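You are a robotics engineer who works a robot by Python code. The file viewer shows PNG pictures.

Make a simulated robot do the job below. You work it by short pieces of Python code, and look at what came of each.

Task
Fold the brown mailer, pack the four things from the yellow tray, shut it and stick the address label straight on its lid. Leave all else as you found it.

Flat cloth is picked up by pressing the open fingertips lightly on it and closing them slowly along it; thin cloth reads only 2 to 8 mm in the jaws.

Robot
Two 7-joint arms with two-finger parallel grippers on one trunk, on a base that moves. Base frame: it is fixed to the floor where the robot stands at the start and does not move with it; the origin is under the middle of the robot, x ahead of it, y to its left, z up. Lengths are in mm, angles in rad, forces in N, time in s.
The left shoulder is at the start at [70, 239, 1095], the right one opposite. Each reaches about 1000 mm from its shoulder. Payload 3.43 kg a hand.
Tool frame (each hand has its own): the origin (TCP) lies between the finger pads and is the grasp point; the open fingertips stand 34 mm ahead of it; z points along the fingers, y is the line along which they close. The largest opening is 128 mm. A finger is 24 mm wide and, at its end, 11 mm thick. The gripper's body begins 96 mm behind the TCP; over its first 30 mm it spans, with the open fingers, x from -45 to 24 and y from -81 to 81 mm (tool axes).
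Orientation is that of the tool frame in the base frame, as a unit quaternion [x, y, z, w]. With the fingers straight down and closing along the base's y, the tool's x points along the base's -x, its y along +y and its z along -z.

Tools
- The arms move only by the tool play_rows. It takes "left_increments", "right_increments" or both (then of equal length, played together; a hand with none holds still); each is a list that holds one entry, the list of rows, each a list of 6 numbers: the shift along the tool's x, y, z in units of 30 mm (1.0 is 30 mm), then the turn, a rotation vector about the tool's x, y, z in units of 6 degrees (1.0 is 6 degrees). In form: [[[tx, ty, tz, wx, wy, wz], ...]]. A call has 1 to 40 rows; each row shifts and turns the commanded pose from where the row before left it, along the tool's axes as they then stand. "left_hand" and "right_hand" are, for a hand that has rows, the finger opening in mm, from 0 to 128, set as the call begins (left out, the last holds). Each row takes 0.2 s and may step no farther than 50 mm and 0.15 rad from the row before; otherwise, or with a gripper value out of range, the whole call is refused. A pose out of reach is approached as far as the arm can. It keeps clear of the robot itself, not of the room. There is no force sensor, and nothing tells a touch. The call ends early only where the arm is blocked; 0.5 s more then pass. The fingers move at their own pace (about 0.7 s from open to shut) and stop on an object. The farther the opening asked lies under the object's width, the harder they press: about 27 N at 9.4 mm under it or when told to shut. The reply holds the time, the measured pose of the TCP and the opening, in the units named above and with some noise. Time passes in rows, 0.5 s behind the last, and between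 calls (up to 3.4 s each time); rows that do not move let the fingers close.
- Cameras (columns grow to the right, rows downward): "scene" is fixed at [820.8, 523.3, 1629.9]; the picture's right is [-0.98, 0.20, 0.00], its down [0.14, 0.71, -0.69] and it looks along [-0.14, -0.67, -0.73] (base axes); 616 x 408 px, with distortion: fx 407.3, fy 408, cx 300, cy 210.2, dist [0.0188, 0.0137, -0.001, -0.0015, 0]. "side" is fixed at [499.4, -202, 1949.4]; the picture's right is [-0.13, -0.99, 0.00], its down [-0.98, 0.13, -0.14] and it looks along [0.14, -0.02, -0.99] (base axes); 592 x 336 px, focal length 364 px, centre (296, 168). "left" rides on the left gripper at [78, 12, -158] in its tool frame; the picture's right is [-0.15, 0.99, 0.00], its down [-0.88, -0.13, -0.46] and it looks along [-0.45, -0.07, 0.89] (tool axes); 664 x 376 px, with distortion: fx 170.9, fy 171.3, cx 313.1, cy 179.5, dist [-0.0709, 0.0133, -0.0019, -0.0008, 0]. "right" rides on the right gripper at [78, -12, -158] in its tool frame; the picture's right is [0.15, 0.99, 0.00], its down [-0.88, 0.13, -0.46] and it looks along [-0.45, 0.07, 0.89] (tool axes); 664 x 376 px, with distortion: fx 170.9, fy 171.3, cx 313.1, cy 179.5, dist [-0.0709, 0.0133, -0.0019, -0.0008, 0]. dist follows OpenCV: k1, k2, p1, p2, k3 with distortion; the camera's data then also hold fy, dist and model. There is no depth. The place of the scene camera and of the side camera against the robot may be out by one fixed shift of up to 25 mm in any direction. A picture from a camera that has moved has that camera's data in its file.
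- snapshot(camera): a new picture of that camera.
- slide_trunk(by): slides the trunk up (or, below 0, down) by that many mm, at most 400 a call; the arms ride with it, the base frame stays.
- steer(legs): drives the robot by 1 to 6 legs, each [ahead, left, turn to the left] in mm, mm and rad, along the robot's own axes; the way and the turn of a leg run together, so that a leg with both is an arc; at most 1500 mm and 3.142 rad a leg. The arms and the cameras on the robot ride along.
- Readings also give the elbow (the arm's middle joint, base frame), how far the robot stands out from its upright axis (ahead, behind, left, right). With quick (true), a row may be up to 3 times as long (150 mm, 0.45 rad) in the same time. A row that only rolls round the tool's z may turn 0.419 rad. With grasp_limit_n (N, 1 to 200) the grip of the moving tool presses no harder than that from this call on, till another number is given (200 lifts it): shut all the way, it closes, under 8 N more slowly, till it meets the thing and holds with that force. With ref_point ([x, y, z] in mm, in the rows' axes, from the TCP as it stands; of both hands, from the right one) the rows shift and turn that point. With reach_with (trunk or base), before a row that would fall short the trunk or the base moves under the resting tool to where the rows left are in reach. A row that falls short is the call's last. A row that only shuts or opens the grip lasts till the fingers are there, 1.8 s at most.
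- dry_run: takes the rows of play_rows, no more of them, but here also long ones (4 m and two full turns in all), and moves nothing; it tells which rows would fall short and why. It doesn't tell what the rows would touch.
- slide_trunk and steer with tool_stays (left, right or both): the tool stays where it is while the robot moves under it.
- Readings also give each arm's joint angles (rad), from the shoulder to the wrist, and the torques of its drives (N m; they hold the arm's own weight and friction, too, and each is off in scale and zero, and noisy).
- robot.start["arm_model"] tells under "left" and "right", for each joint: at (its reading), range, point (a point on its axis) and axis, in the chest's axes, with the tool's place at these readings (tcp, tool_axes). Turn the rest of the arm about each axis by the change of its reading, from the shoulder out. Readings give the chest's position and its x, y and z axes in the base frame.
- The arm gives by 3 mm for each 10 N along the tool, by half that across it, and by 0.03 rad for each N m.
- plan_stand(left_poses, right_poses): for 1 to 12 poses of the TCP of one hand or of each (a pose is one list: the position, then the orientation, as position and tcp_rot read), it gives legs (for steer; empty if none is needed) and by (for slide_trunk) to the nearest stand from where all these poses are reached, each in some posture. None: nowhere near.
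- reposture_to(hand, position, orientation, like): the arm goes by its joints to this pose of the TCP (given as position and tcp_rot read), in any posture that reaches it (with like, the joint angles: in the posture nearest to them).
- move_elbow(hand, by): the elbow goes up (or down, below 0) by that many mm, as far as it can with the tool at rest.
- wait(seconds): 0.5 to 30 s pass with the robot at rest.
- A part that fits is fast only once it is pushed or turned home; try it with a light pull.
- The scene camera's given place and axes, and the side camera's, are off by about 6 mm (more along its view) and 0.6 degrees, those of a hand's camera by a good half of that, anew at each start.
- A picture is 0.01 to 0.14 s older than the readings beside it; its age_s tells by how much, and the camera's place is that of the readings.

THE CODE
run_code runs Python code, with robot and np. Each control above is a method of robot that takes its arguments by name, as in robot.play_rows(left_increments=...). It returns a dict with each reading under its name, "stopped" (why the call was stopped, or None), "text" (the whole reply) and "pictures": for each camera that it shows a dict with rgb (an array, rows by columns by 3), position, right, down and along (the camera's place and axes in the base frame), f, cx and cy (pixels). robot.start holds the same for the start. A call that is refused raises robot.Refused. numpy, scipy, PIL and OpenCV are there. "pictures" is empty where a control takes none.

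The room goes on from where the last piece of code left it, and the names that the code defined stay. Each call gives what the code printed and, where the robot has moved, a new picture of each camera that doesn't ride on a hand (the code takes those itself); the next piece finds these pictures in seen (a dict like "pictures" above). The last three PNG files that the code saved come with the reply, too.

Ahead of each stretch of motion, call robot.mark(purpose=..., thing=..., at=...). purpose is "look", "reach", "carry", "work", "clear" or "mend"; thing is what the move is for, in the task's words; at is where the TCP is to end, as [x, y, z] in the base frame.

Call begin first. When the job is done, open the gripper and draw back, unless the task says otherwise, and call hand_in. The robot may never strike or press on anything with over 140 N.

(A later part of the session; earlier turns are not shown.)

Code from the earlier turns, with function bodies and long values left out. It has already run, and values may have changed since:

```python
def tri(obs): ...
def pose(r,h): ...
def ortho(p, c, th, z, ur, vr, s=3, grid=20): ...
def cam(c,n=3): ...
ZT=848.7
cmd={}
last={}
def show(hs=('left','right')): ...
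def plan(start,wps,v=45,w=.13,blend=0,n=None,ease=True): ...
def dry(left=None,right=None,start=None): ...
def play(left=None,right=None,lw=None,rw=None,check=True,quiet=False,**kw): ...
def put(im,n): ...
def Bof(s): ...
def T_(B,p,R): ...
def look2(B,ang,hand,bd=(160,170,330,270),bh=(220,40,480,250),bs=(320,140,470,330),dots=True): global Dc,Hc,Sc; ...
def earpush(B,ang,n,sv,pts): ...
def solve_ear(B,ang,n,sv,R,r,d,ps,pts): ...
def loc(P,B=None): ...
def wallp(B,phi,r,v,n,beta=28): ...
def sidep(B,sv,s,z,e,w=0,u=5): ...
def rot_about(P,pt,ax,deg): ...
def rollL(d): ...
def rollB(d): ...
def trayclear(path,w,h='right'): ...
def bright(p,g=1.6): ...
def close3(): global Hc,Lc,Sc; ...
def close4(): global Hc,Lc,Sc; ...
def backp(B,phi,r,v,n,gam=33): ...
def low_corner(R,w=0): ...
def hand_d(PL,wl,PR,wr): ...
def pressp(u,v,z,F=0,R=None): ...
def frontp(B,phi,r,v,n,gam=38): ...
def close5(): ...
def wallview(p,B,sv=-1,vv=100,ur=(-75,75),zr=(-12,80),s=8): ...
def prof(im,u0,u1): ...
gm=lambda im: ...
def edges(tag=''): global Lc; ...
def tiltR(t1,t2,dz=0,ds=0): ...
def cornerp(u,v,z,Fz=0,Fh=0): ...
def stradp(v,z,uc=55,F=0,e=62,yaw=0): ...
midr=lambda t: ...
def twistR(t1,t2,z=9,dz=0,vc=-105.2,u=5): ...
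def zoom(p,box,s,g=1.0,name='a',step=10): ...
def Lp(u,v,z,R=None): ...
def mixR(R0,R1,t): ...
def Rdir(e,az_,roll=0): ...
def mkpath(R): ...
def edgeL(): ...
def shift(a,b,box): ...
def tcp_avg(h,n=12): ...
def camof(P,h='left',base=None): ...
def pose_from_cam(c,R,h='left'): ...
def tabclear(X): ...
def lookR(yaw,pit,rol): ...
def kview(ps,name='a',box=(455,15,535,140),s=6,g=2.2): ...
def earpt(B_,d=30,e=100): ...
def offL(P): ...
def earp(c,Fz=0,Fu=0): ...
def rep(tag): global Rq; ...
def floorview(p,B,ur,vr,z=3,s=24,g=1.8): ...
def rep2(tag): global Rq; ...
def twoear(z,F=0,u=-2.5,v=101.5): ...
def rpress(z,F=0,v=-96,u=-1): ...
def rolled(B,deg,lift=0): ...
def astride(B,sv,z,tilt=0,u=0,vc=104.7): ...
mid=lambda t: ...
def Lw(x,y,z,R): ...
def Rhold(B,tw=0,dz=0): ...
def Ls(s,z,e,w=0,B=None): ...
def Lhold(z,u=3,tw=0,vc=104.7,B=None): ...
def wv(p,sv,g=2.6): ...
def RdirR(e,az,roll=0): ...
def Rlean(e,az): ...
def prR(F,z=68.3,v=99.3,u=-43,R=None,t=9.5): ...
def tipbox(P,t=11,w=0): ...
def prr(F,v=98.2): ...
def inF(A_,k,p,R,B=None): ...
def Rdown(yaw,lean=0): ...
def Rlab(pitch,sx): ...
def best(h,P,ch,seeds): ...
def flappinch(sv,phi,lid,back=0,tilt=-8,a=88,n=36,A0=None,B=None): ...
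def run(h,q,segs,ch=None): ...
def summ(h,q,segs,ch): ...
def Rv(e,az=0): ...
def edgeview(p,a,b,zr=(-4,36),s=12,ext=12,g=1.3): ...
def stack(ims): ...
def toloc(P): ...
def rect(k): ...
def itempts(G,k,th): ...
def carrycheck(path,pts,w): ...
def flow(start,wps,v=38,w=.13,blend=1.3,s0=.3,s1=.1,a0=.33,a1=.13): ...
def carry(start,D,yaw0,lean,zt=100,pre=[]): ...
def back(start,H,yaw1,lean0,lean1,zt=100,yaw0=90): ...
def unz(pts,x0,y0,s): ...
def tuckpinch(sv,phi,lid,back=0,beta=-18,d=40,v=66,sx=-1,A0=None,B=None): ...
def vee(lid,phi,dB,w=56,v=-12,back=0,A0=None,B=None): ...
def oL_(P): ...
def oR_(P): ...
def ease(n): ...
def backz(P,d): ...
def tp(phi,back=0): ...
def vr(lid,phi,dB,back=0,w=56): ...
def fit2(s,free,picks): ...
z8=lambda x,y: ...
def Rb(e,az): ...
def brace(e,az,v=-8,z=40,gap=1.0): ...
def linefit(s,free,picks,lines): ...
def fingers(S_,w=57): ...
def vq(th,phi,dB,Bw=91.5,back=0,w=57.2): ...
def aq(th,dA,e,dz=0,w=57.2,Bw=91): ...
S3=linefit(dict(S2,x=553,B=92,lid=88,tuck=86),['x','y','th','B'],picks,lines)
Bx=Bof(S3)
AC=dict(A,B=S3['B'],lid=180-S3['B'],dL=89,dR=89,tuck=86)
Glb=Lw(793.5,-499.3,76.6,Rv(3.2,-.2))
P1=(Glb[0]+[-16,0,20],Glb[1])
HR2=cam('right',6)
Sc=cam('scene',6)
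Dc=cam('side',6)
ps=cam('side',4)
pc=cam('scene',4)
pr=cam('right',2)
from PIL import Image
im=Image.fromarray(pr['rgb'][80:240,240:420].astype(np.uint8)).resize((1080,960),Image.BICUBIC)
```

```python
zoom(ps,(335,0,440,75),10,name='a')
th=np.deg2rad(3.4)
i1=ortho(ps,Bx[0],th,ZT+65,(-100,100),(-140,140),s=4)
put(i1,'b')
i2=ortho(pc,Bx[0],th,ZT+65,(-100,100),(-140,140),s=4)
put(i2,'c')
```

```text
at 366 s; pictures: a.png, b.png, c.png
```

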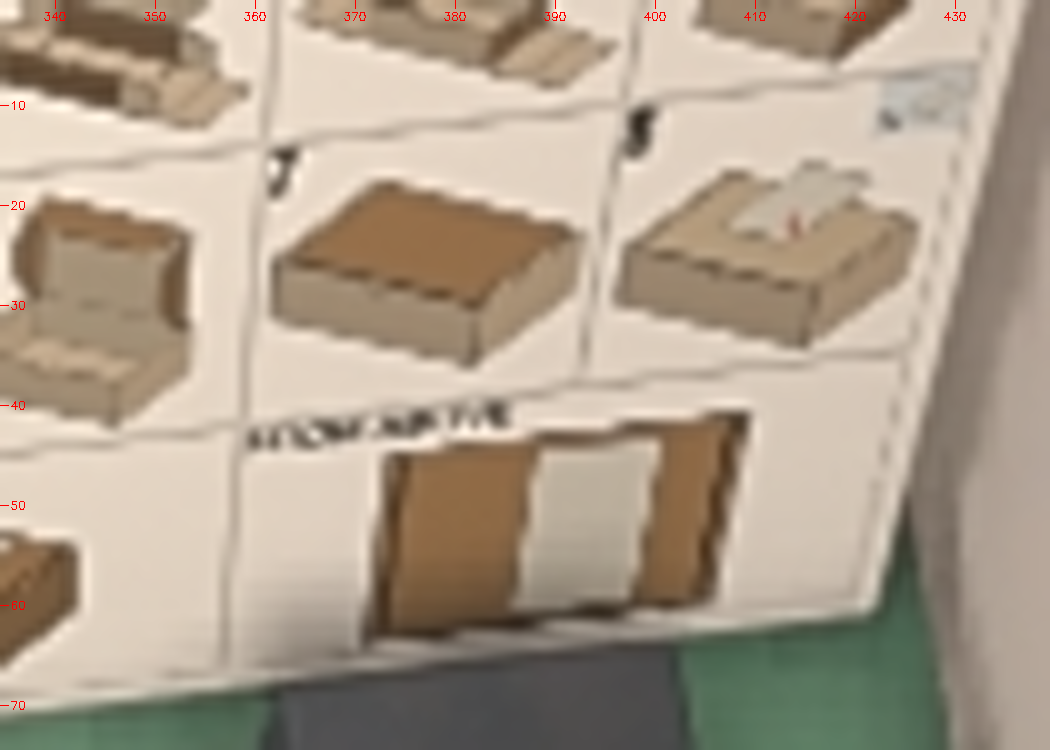

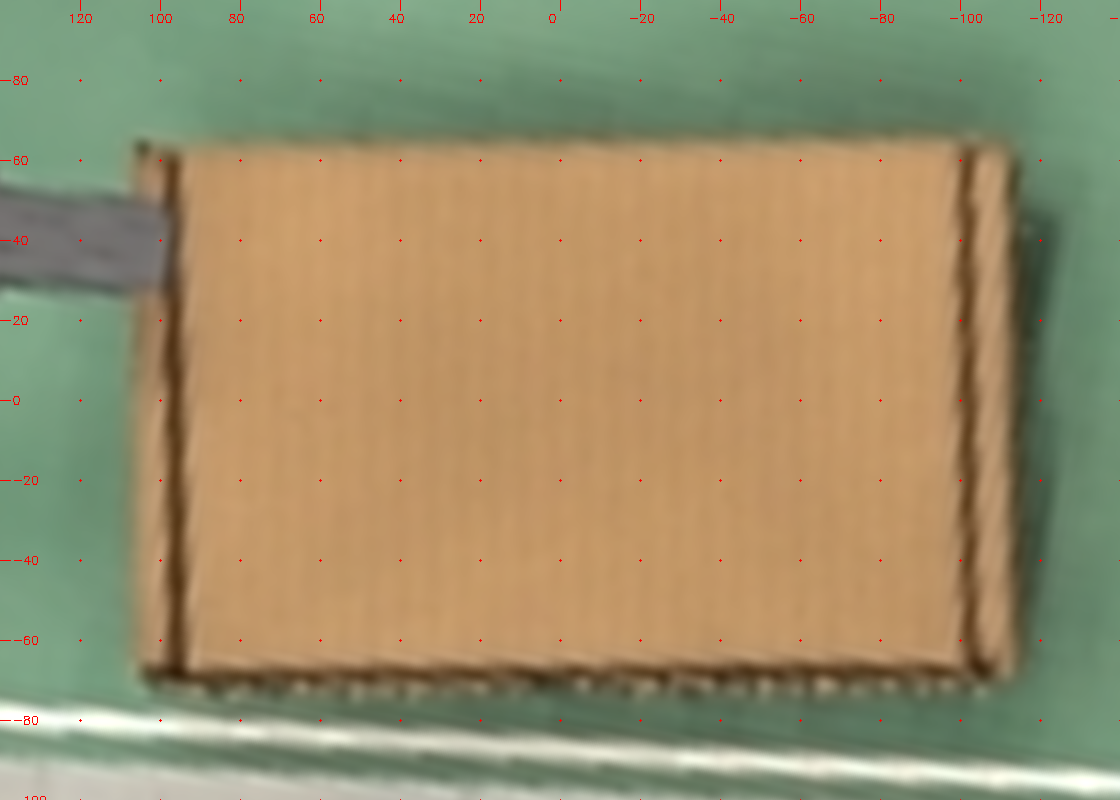

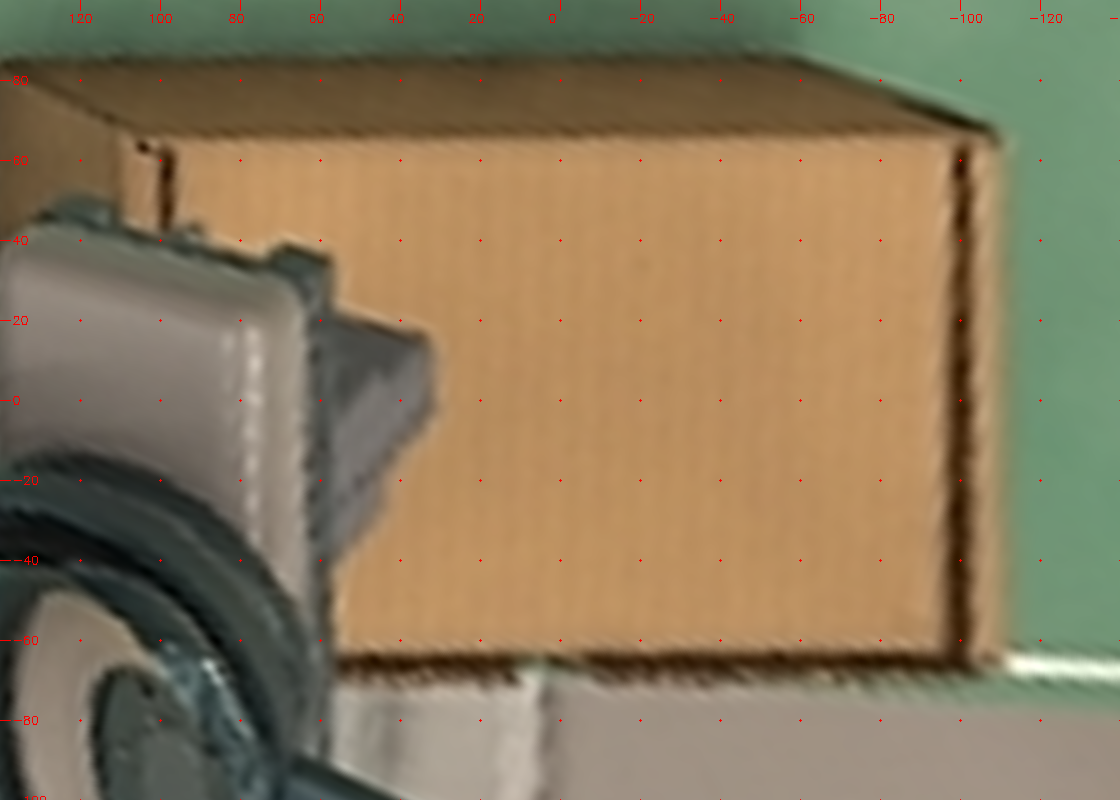

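```python
c_new=Bx[0]+Bx[1]@np.array([-0.7,-2,0])
S3=dict(S3); S3.update(x=float(c_new[0]),y=float(c_new[1]),th=3.8); Bx=Bof(S3); print(Bx)
VL=-12
Rh=Bx[1]@Rv(8,-0.6)
Hov=oR_(Lp(-40,VL,150,Rh))
Pl=oR_(Lp(-40,VL,79,Bx[1]@Rv(10,-0.6)))
W1=Lw(768,-490,146,Rv(3.2,-.2))
p1=flow(cmd['right'],[W1],v=22,s1=.3)
p2=flow(W1,[Lw(720,-420,165,Rv(4,.5)),Hov],v=38)
p3=flow(Hov,[Pl],v=15)
print(len(p1),len(p2),len(p3)); print(dry(right=p1+p2+p3))
print(last.keys())
```

```text
(array([551.72, -26.74, 848.7 ]), array([[ 1.  , -0.07,  0.  ],
       [ 0.07,  1.  ,  0.  ],
       [ 0.  ,  0.  ,  1.  ]]))
5 18 9
every row is in reach
dict_keys(['stopped', 'text', 'time_s', 'left_position', 'left_tcp_rot', 'left_width', 'left_joint angles', 'left_joint torques', 'left_elbow', 'right_position', 'right_tcp_rot', 'right_width', 'right_joint angles', 'right_joint torques', 'right_elbow', "right joints allow a turn about the tool's z of", 'trunk travel left (down, up)', 'robot x, y, heading', 'stands out', 'chest position', 'chest axes'])
at 366 s; pictures: scene, side
```

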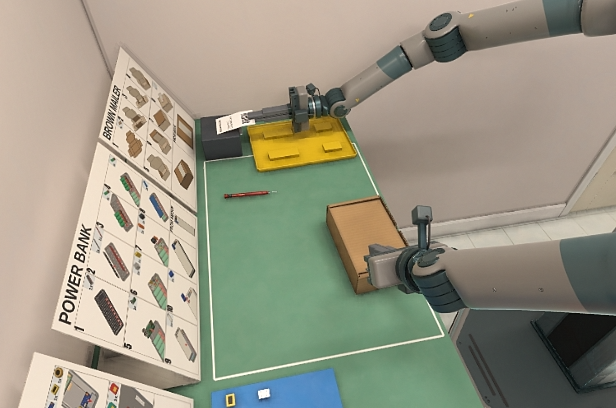

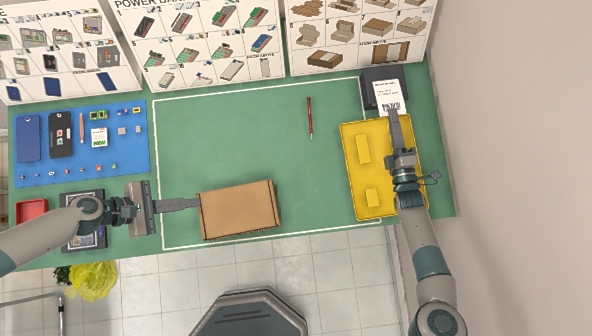

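```python
q=np.array(last['right_joint angles']); ch=last['chest position']
print(summ('right',q,[p1,p2,p3],ch))
W1=Lw(762,-478,146,Rv(3.2,0))
p1=flow(cmd['right'],[Lw(774,-497,118,Rv(3.2,-.2)),W1],v=22,s1=.3)
robot.mark(purpose='carry',thing='address label',at=[float(x) for x in Pl[0]])
play(right=p1)
ps=cam('side',4); pc=cam('scene',4); pr=cam('right',2)
zoom(ps,(340,50,460,150),8,name='a'); zoom(pc,(190,70,330,170),8,name='b'); zoom(pr,(250,90,420,240),6,name='c');
```

```text
(array([ 0.4 ,  0.68, -1.27,  2.08, -0.82, -1.15, -0.04]), '0.80/-477 0.28/-508 0.29/-400')
right tip [ 762.54 -476.16  993.93] err [ 0.55  1.5  -0.7 ] rot [0.02 0.12 0.57] w 0.3 q [ 0.9   1.   -1.39  1.12 -1.46 -0.46  1.34] elb [193.8, -485.0, 1178.9]
t 368.4 chest [-75.7, 97.5, 1333.9]
at 368 s; pictures: scene, side, a.png, b.png, c.png
```

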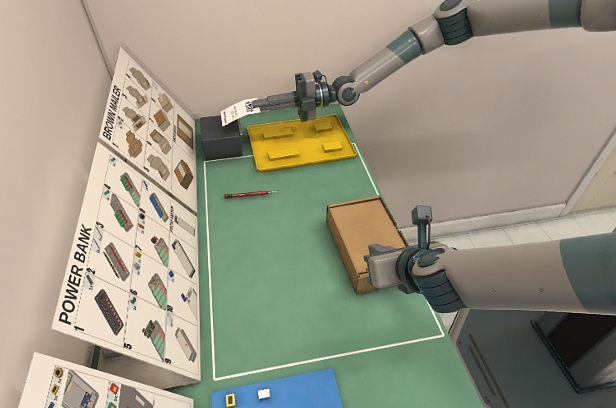

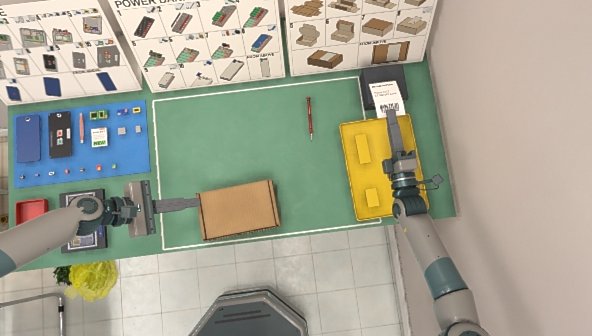

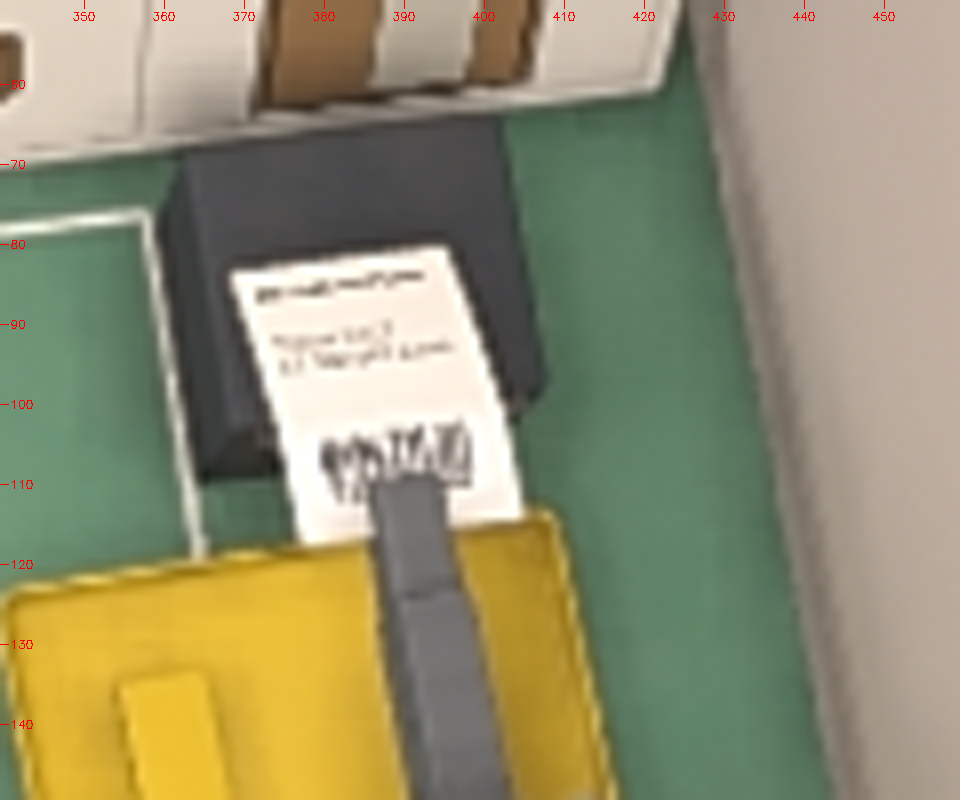

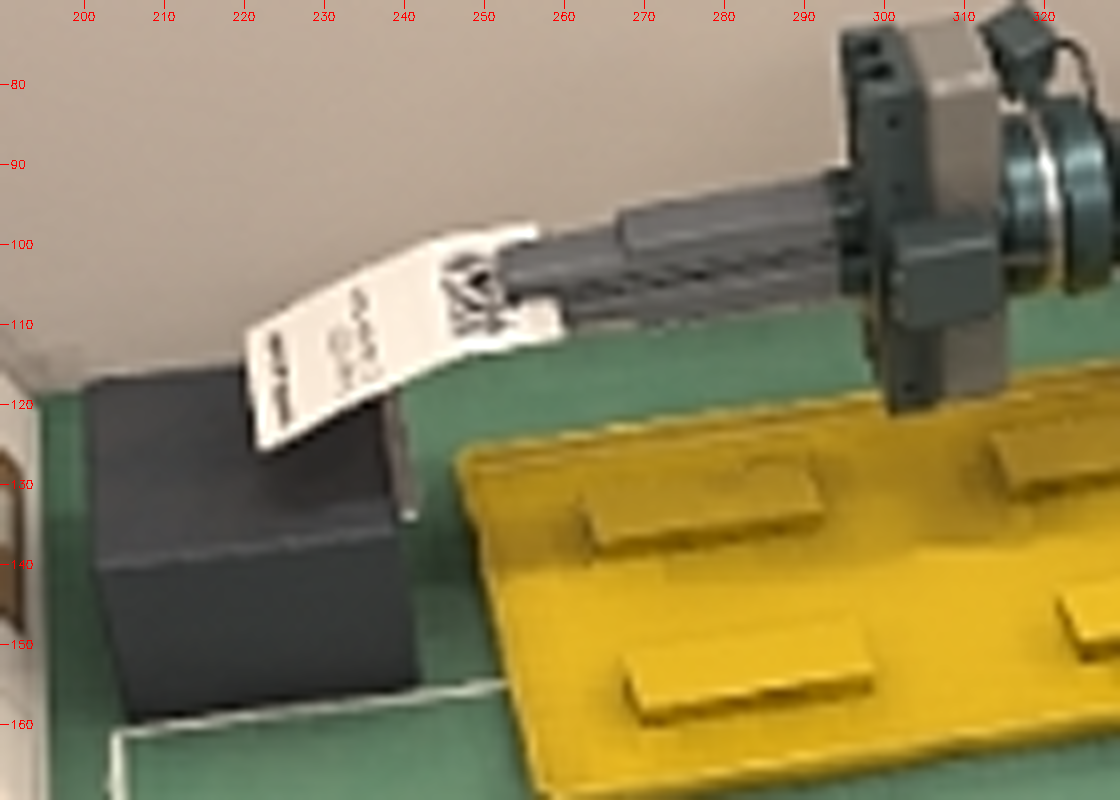

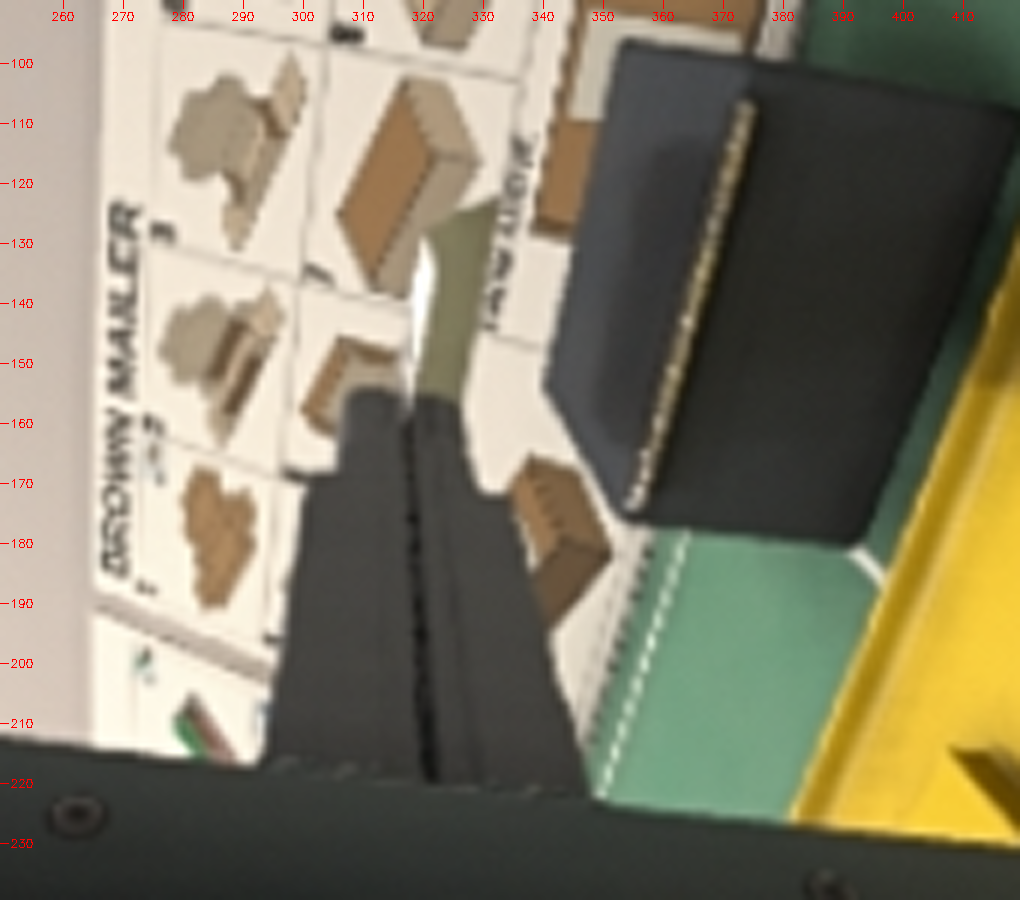

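```python
def zp(box,s,X,Y): return (box[0]+X/s-.5, box[1]+Y/s-.5)
bs=(340,50); bc=(190,70)
cs={'farL':((231,270),(262,452)),'farR':((446,246),(245,328)),'nearL':((301,546),(563,338)),'nearR':((523,518),(537,225))}
PR=pose(last,'right'); tip=PR[0]+34*PR[1][:,2]
for k,(a,b) in cs.items():
    X=tri([(ps,zp(bs,8,*a)),(pc,zp(bc,8,*b))]); X=X[0] if isinstance(X,tuple) else X
    print(k,np.round(X,1),np.round(X-tip,1),np.round(PR[1].T@(X-tip),1))
```

```text
farL [ 851.8 -438.6  962.5] [ 89.2  37.6 -31.4] [-36.7  26.2  91.3]
farR [ 851.9 -515.3  963.2] [ 89.3 -39.1 -30.8] [40.  25.5 90.6]
nearL [ 743.1 -439.9  993. ] [-19.4  36.3  -1. ] [-36.5   2.1 -19. ]
nearR [ 743.3 -515.9  991.9] [-19.3 -39.8  -2. ] [ 39.6   3.2 -19.5]
at 368 s; pictures: none, as the robot has not moved
```

```python
Rh=Bx[1]@Rv(4,0)
Hov=oR_(Lp(-32,VL,118,Rh))
p2=flow(cmd['right'],[oR_(Lp(-20,VL-110,140,Bx[1]@Rv(3.5,-1))),Hov],v=40,blend=3)
print(len(p2),summ('right',np.array(last['right_joint angles']),[p2],last['chest position']))
print(min(hand_d(cmd['left'],0,P,0)[0] for P in p2[-4:]))
robot.mark(purpose='carry',thing='address label',at=[float(x) for x in Hov[0]])
play(right=p2)
ps=cam('side',4); pc=cam('scene',4); pr=cam('right',2); pl=cam('left',3)
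print(toloc(pose(last,'right')))
zoom(ps,(190,165,300,255),10,name='a'); zoom(pc,(315,185,435,300),8,name='b'); zoom(pl,(200,40,440,220),5,name='c');
```

```text
17 (array([ 0.5 ,  0.71, -1.37,  2.1 , -0.89, -1.2 ,  0.04]), '0.40/-504')
92.7
right tip [523.21 -40.19 966.79] err [-3.37 -1.48 -0.77] rot [ 0.16 -0.08  0.2 ] w 0.3 q [ 0.64  0.73 -1.56  2.11 -0.89 -1.31  0.13] elb [190.2, -399.7, 1062.0]
t 373.0 chest [-77.9, 100.1, 1333.8]
[-29.3 -11.5 118.1]
at 373 s; pictures: scene, side, a.png, b.png, c.png
```

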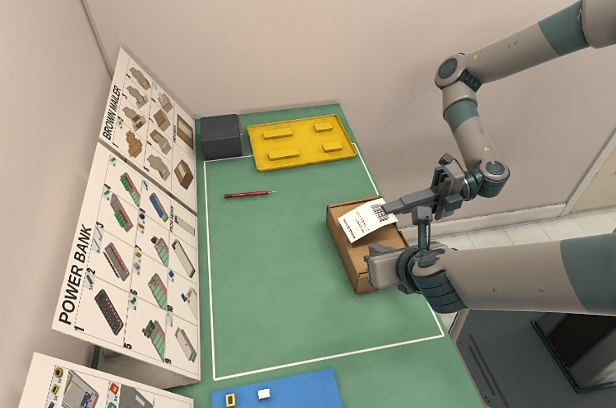

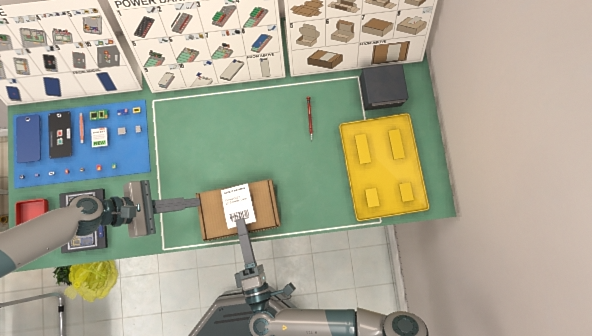

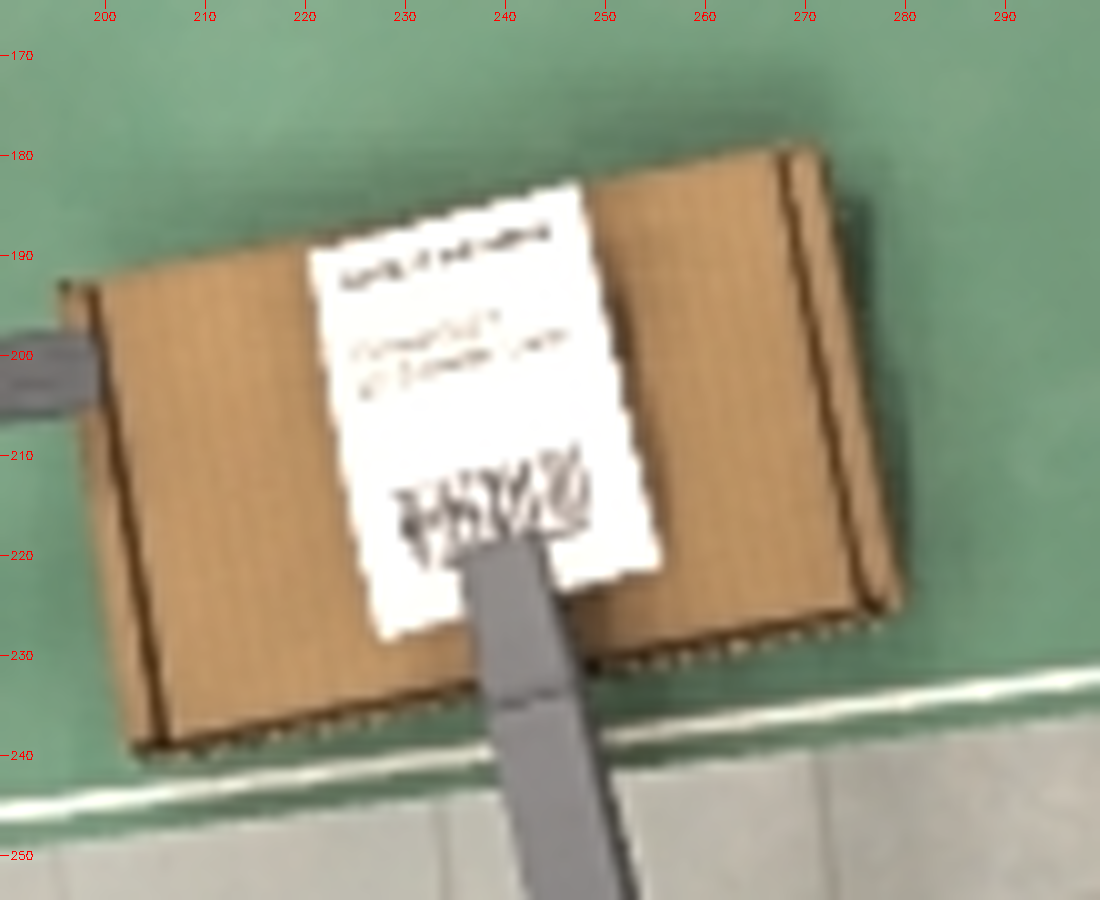

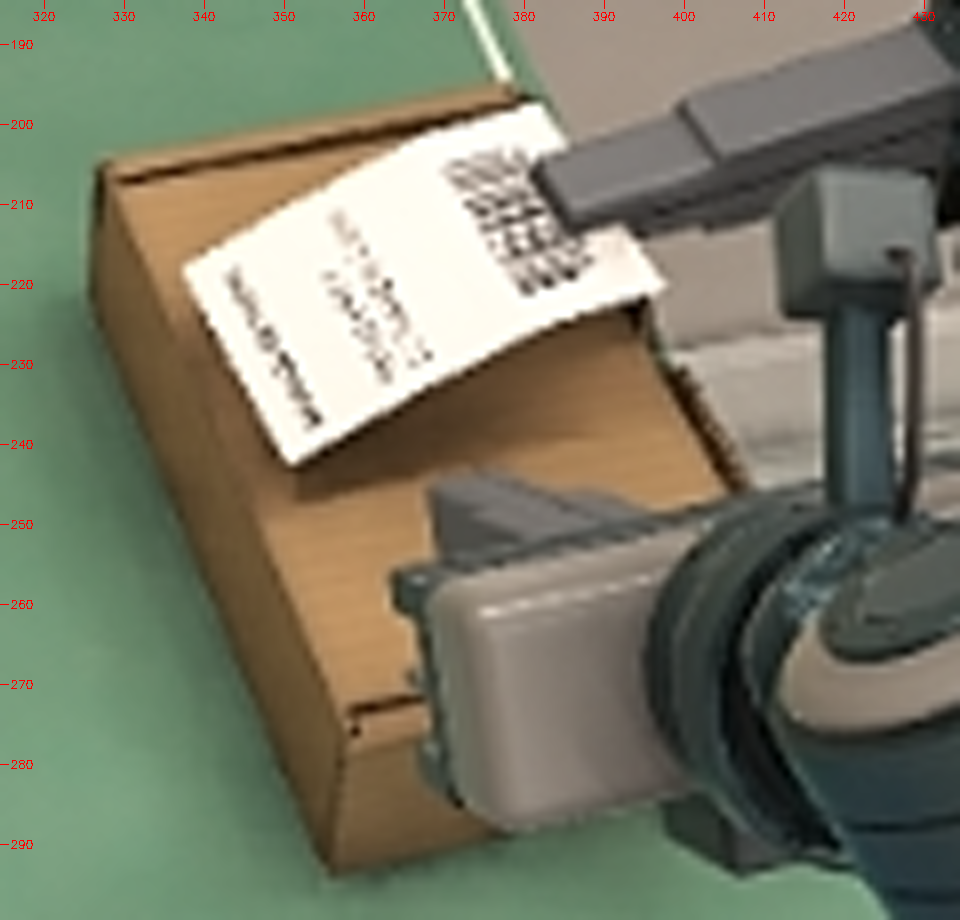

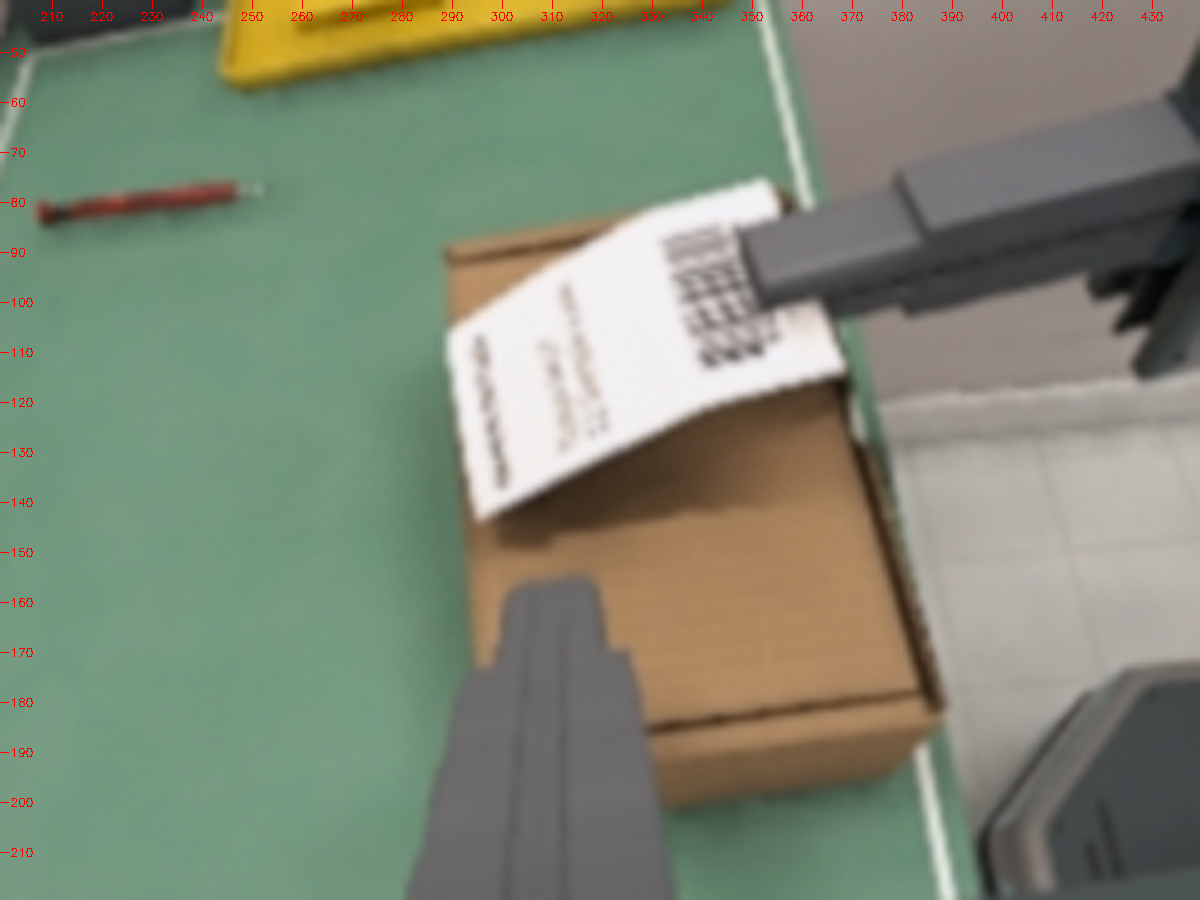

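```python
bs=(190,165); bc=(315,185); bl=(200,40)
cs={'farL':((307,252),(291,467),(478,521)),'farR':((578,181),(182,270),(446,333)),'nearL':((380,644),(668,287),(848,375)),'nearR':((663,566),(538,102),(767,179)),
    'lidFarR':((781,150),(112,185),(452,262)),'lidFarL':((92,284),(352,713),None),'lidNearL':((166,745),None,(925,692))}
def loc(X): return Bx[1].T@(np.array(X)-Bx[0])
for k,(a,b,c) in cs.items():
    o=[]
    if a: o.append((ps,zp(bs,10,*a)))
    if b: o.append((pc,zp(bc,8,*b)))
    if c: o.append((pl,zp(bl,5,*c)))
    X=tri(o); X=X[0] if isinstance(X,tuple) else X
    X2=tri(o[:2]); X2=X2[0] if isinstance(X2,tuple) else X2
    print(k,np.round(loc(X),1),np.round(loc(X2),1))
i1=ortho(ps,Bx[0],np.deg2rad(3.8),ZT+65,(-100,100),(-140,140),s=4); put(i1,'a')
i1=ortho(pl,Bx[0],np.deg2rad(3.8),ZT+65,(-100,100),(-140,140),s=4); put(i1,'b')
```

```text
farL [59.1 33.5 85.9] [58.4 33.3 85.1]
farR [ 64.6 -43.6  85.1] [ 63.6 -44.   83.9]
nearL [-50.3  24.5 115.4] [-51.2  24.5 116.3]
nearR [-44.3 -52.7 115.4] [-45.5 -52.5 114.8]
lidFarR [  65.4 -100.2   64. ] [  64.8 -100.4   62.6]
lidFarL [63.4 98.9 63.4] [63.4 98.9 63.4]
lidNearL [-66.3  98.7  58.2] [-66.3  98.7  58.2]
at 373 s; pictures: a.png, b.png
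```

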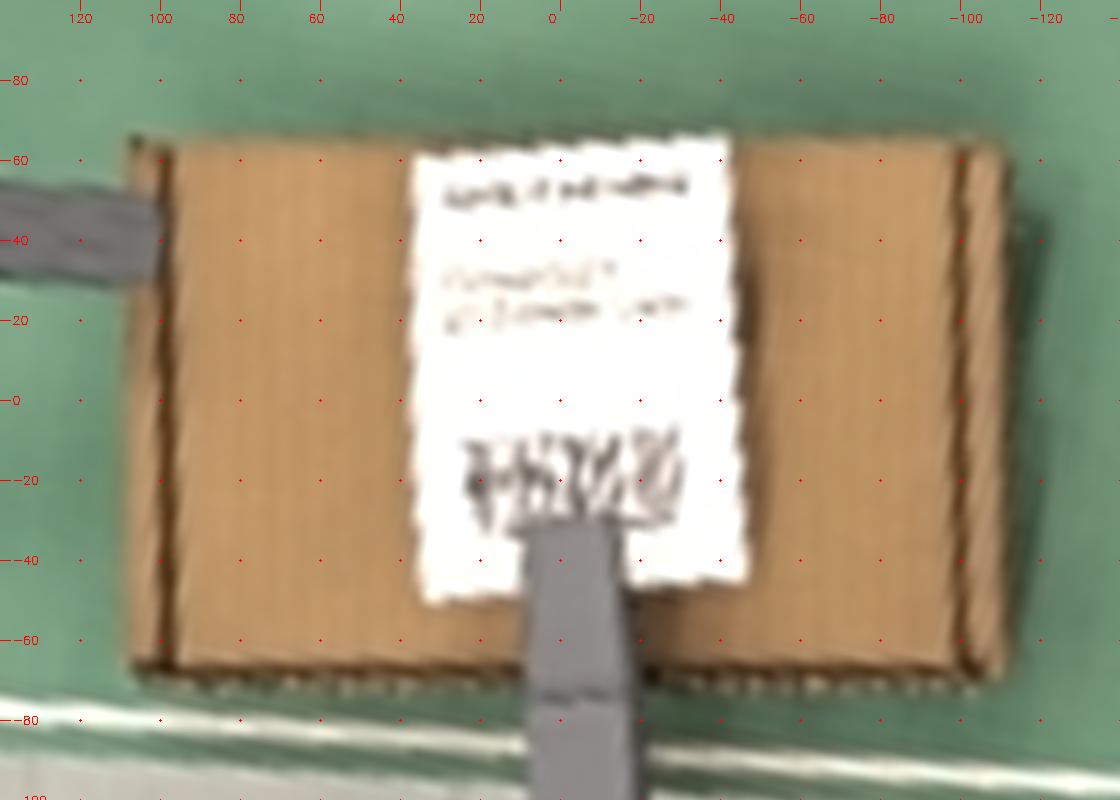

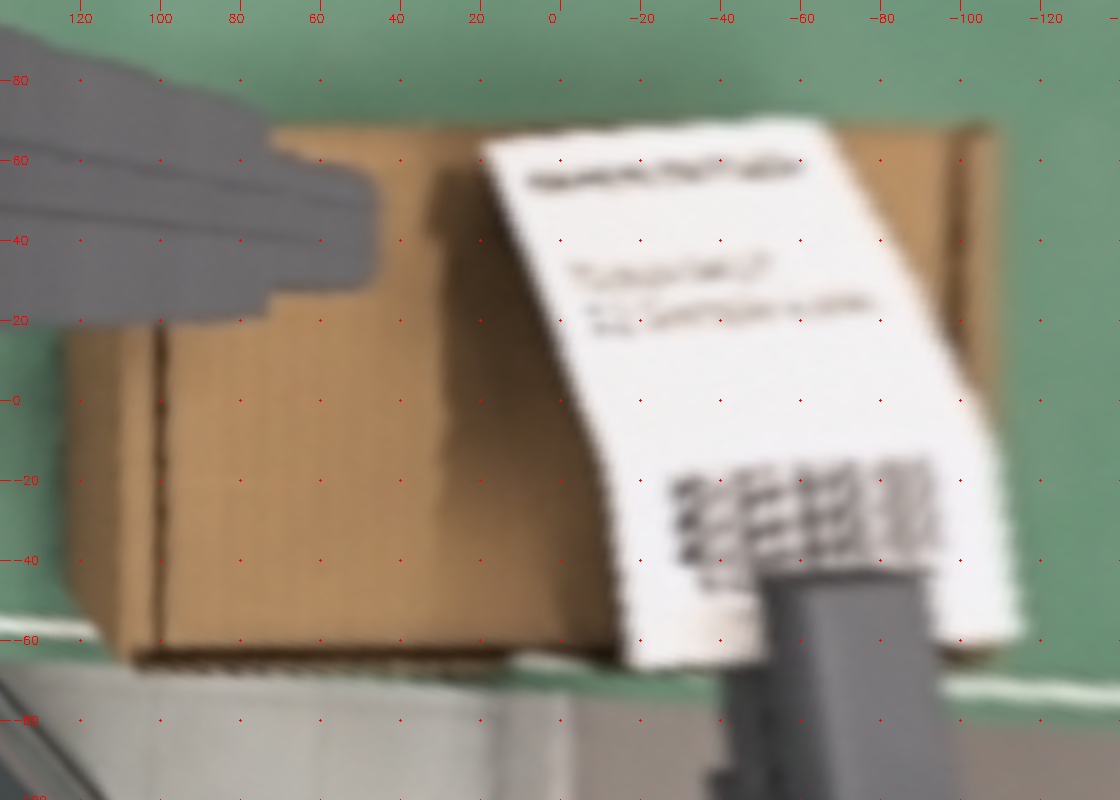

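```python
Rh=Rv(4,-0.6)
Wa=oR_(Lp(-37.4,VL,103,Rh))
p=flow(cmd['right'],[Wa],v=10,w=.04)
print(len(p))
robot.mark(purpose='carry',thing='address label',at=[float(x) for x in oR_(Lp(-39.7,VL,80,Rh))[0]])
play(right=p)
print(toloc(pose(last,'right')))
ps=cam('side',4); pc=cam('scene',4); pl=cam('left',3)
put(ortho(ps,Bx[0],np.deg2rad(3.8),ZT+68,(-100,100),(-140,140),s=4),'a')
put(ortho(pl,Bx[0],np.deg2rad(3.8),ZT+68,(-100,100),(-140,140),s=4),'b')
put(ortho(pc,Bx[0],np.deg2rad(3.8),ZT+68,(-100,100),(-140,140),s=4),'c')
```

```text
6
right tip [517.94 -38.62 951.66] err [-3.23  0.18 -0.87] rot [ 0.19 -0.04  0.64] w 0.3 q [ 0.6   0.68 -1.54  2.07 -0.91 -1.38  0.13] elb [189.3, -379.5, 1042.9]
t 374.6 chest [-78.0, 100.3, 1333.7]
[-34.5  -9.6 103. ]
at 375 s; pictures: scene, side, a.png, b.png, c.png
```

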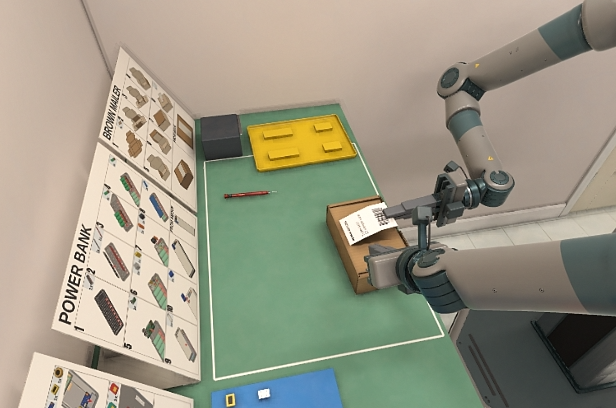

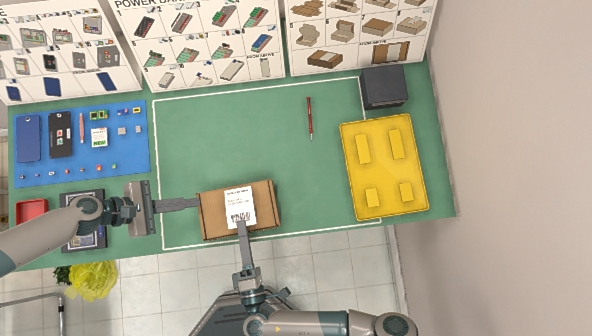

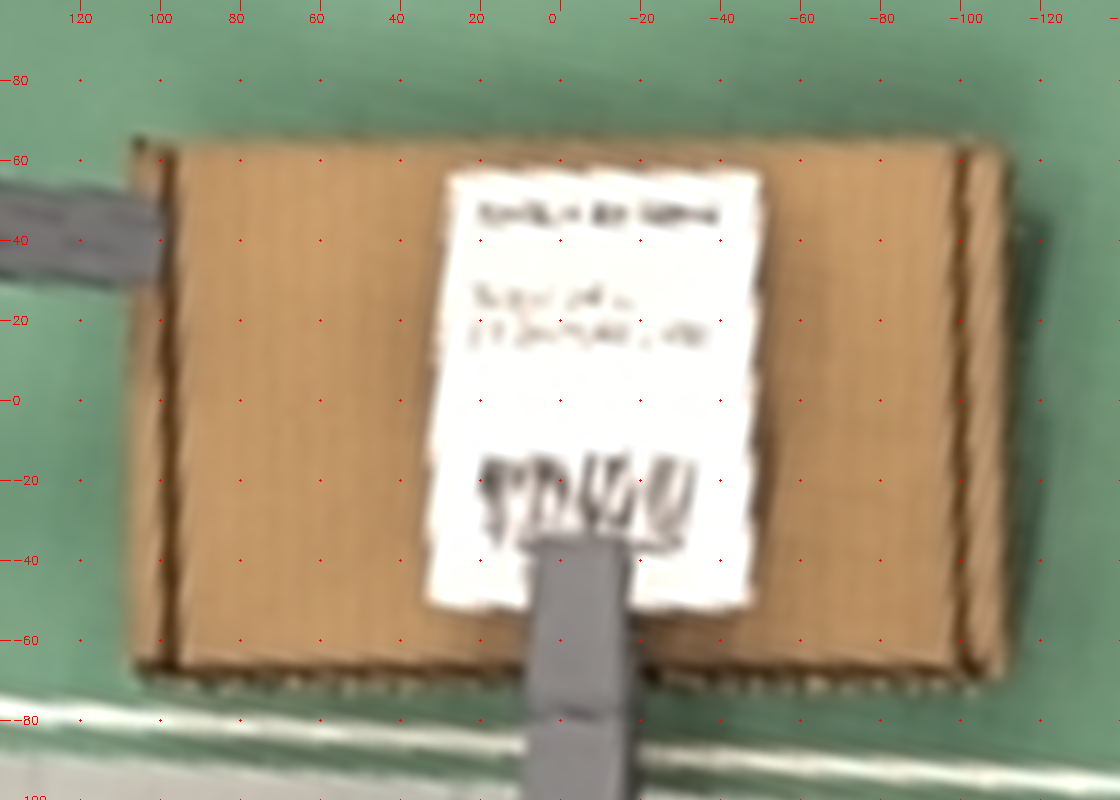

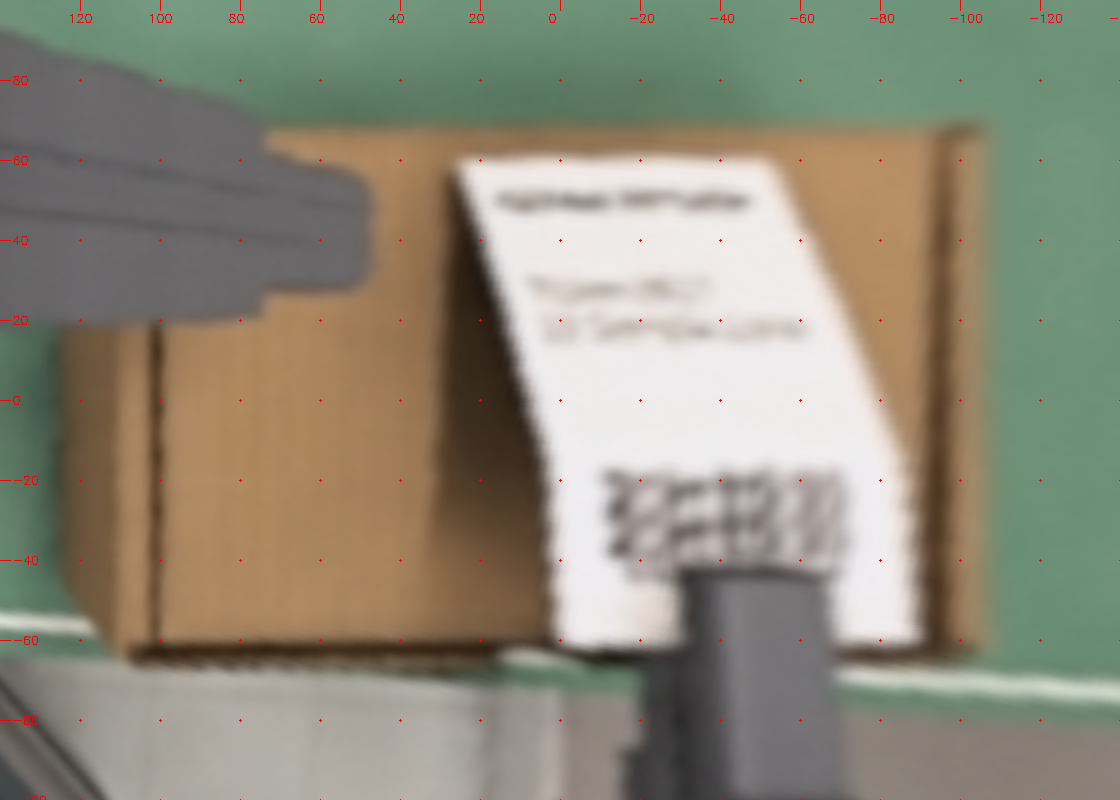

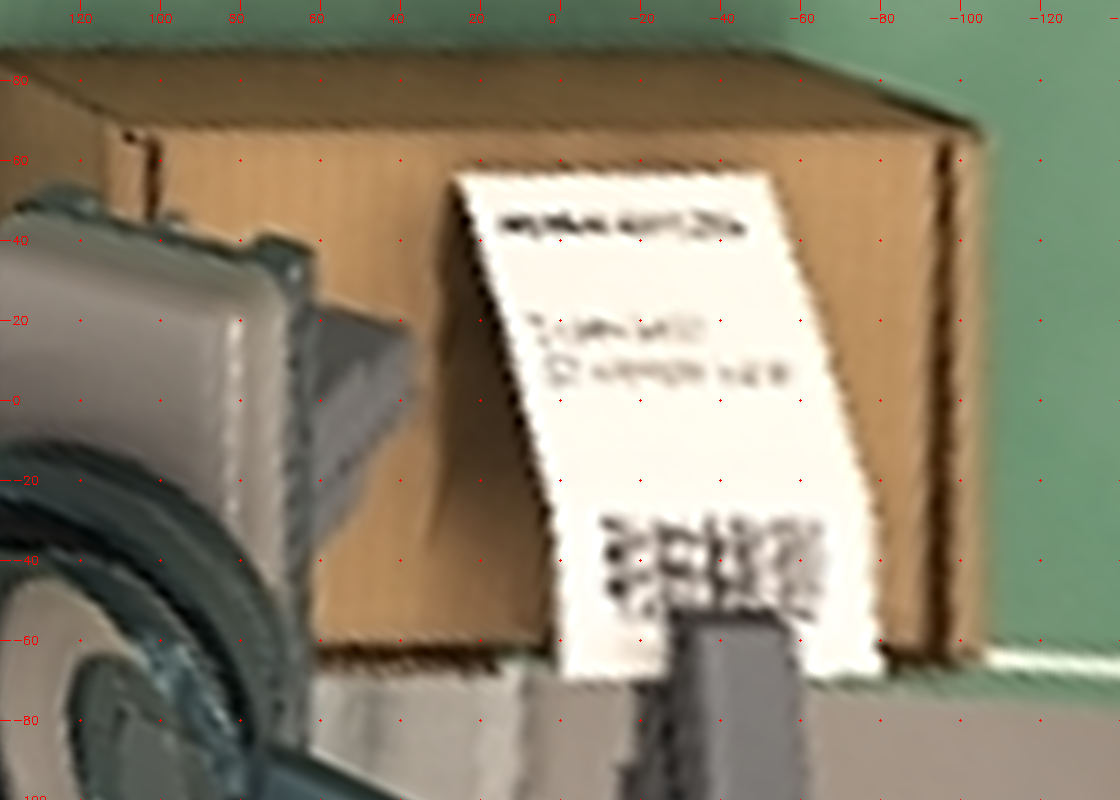

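```python
Rl=Rb(42,0)
def Lc(u,v,z,R=None):
    R=Rl if R is None else R
    c=np.array([u,v,z],float)+12*R[:,0]
    return oL_(Lp(*c,R))
print(Rl[:,0], toloc(cmd['left']))
Wb=oR_(Lp(-37.6,VL,96,Rh)); Wc=oR_(Lp(-39.9,VL,80.5,Rh))
pR=flow(cmd['right'],[Wb,Wc],v=5,s0=.5,s1=.3)
pL=flow(cmd['left'],[Lc(40,-8,88),Lc(40,-11,74)],v=20,blend=1.2,s1=.2)+plan(Lc(40,-11,74),[Lc(40,-11,65.5),Lc(40,-11.8,63)],v=3,ease=False)
print(len(pR),len(pL))
for i,P in enumerate(pL): print(np.round(toloc(P),1), np.round(toloc(pR[min(i,len(pR)-1)]),1))
print(hand_d(pL[-1],0,pR[-1],0), dry(pL,pR))
tq0=np.array(last['left_joint torques'])
```

```text
[ 0.   -0.67  0.74] [ 36.3  86.7 125. ]
7 14
[ 36.7  78.6 122.7] [-31.4 -10.4 100.6]
[ 37.3  64.9 118.8] [-31.6 -10.4  96.1]
[ 38.2  47.1 113.8] [-32.2 -10.4  91.9]
[ 39.   29.5 108.8] [-32.7 -10.4  88.3]
[ 39.7  13.9 104.4] [-33.2 -10.4  85.4]
[ 40.3   0.4 100.6] [-33.5 -10.4  83. ]
[ 40.8 -10.7  97.2] [-33.8 -10.4  81.3]
[ 41.2 -18.3  91.7] [-33.8 -10.4  81.3]
[ 41.3 -21.6  85.7] [-33.8 -10.4  81.3]
[ 41.3 -22.6  80.9] [-33.8 -10.4  81.3]
[ 41.3 -22.6  78.1] [-33.8 -10.4  81.3]
[ 41.3 -22.6  75.4] [-33.8 -10.4  81.3]
[ 41.3 -22.6  72.6] [-33.8 -10.4  81.3]
[ 41.3 -23.4  69.9] [-33.8 -10.4  81.3]
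(np.float64(58.3), array([ 24.,  10., 100.])) every row is in reach
at 375 s; pictures: scene, side
```

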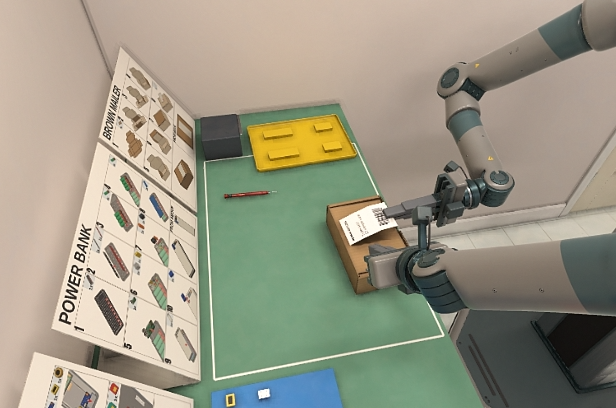

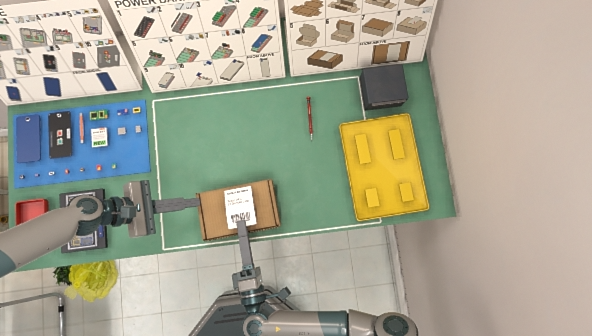

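```python
robot.mark(purpose='carry',thing='address label',at=[float(x) for x in Wc[0]])
play(left=pL[:10],right=pR)
print(toloc(pose(last,'right')),toloc(pose(last,'left')))
tq0=np.array(last['left_joint torques'])
ps=cam('side',4); pc=cam('scene',4); pl=cam('left',3)
put(ortho(ps,Bx[0],np.deg2rad(3.8),ZT+66,(-100,100),(-140,140),s=4),'a')
zoom(pl,(220,80,440,240),5,name='b')
put(ortho(pc,Bx[0],np.deg2rad(3.8),ZT+65,(-100,100),(-140,140),s=4),'c')
```

```text
left tip [592.53 -43.93 930.05] err [-1.72  2.56  0.53] rot [ 0.24 -0.07 -0.39] w 0.2 q [ 1.67  0.05 -2.48  1.28 -2.66 -0.38  1.18] elb [417.4, 341.9, 1351.1]
right tip [515.84 -40.26 929.33] err [-2.84 -1.25 -0.67] rot [0.25 0.02 0.58] w 0.3 q [ 0.58  0.67 -1.57  2.02 -0.94 -1.37  0.17] elb [184.0, -379.2, 1036.1]
t 376.9 chest [-75.9, 99.4, 1333.3]
[-36.7 -11.1  80.6] [ 39.6 -19.9  81.3]
at 377 s; pictures: scene, side, a.png, b.png, c.png
```

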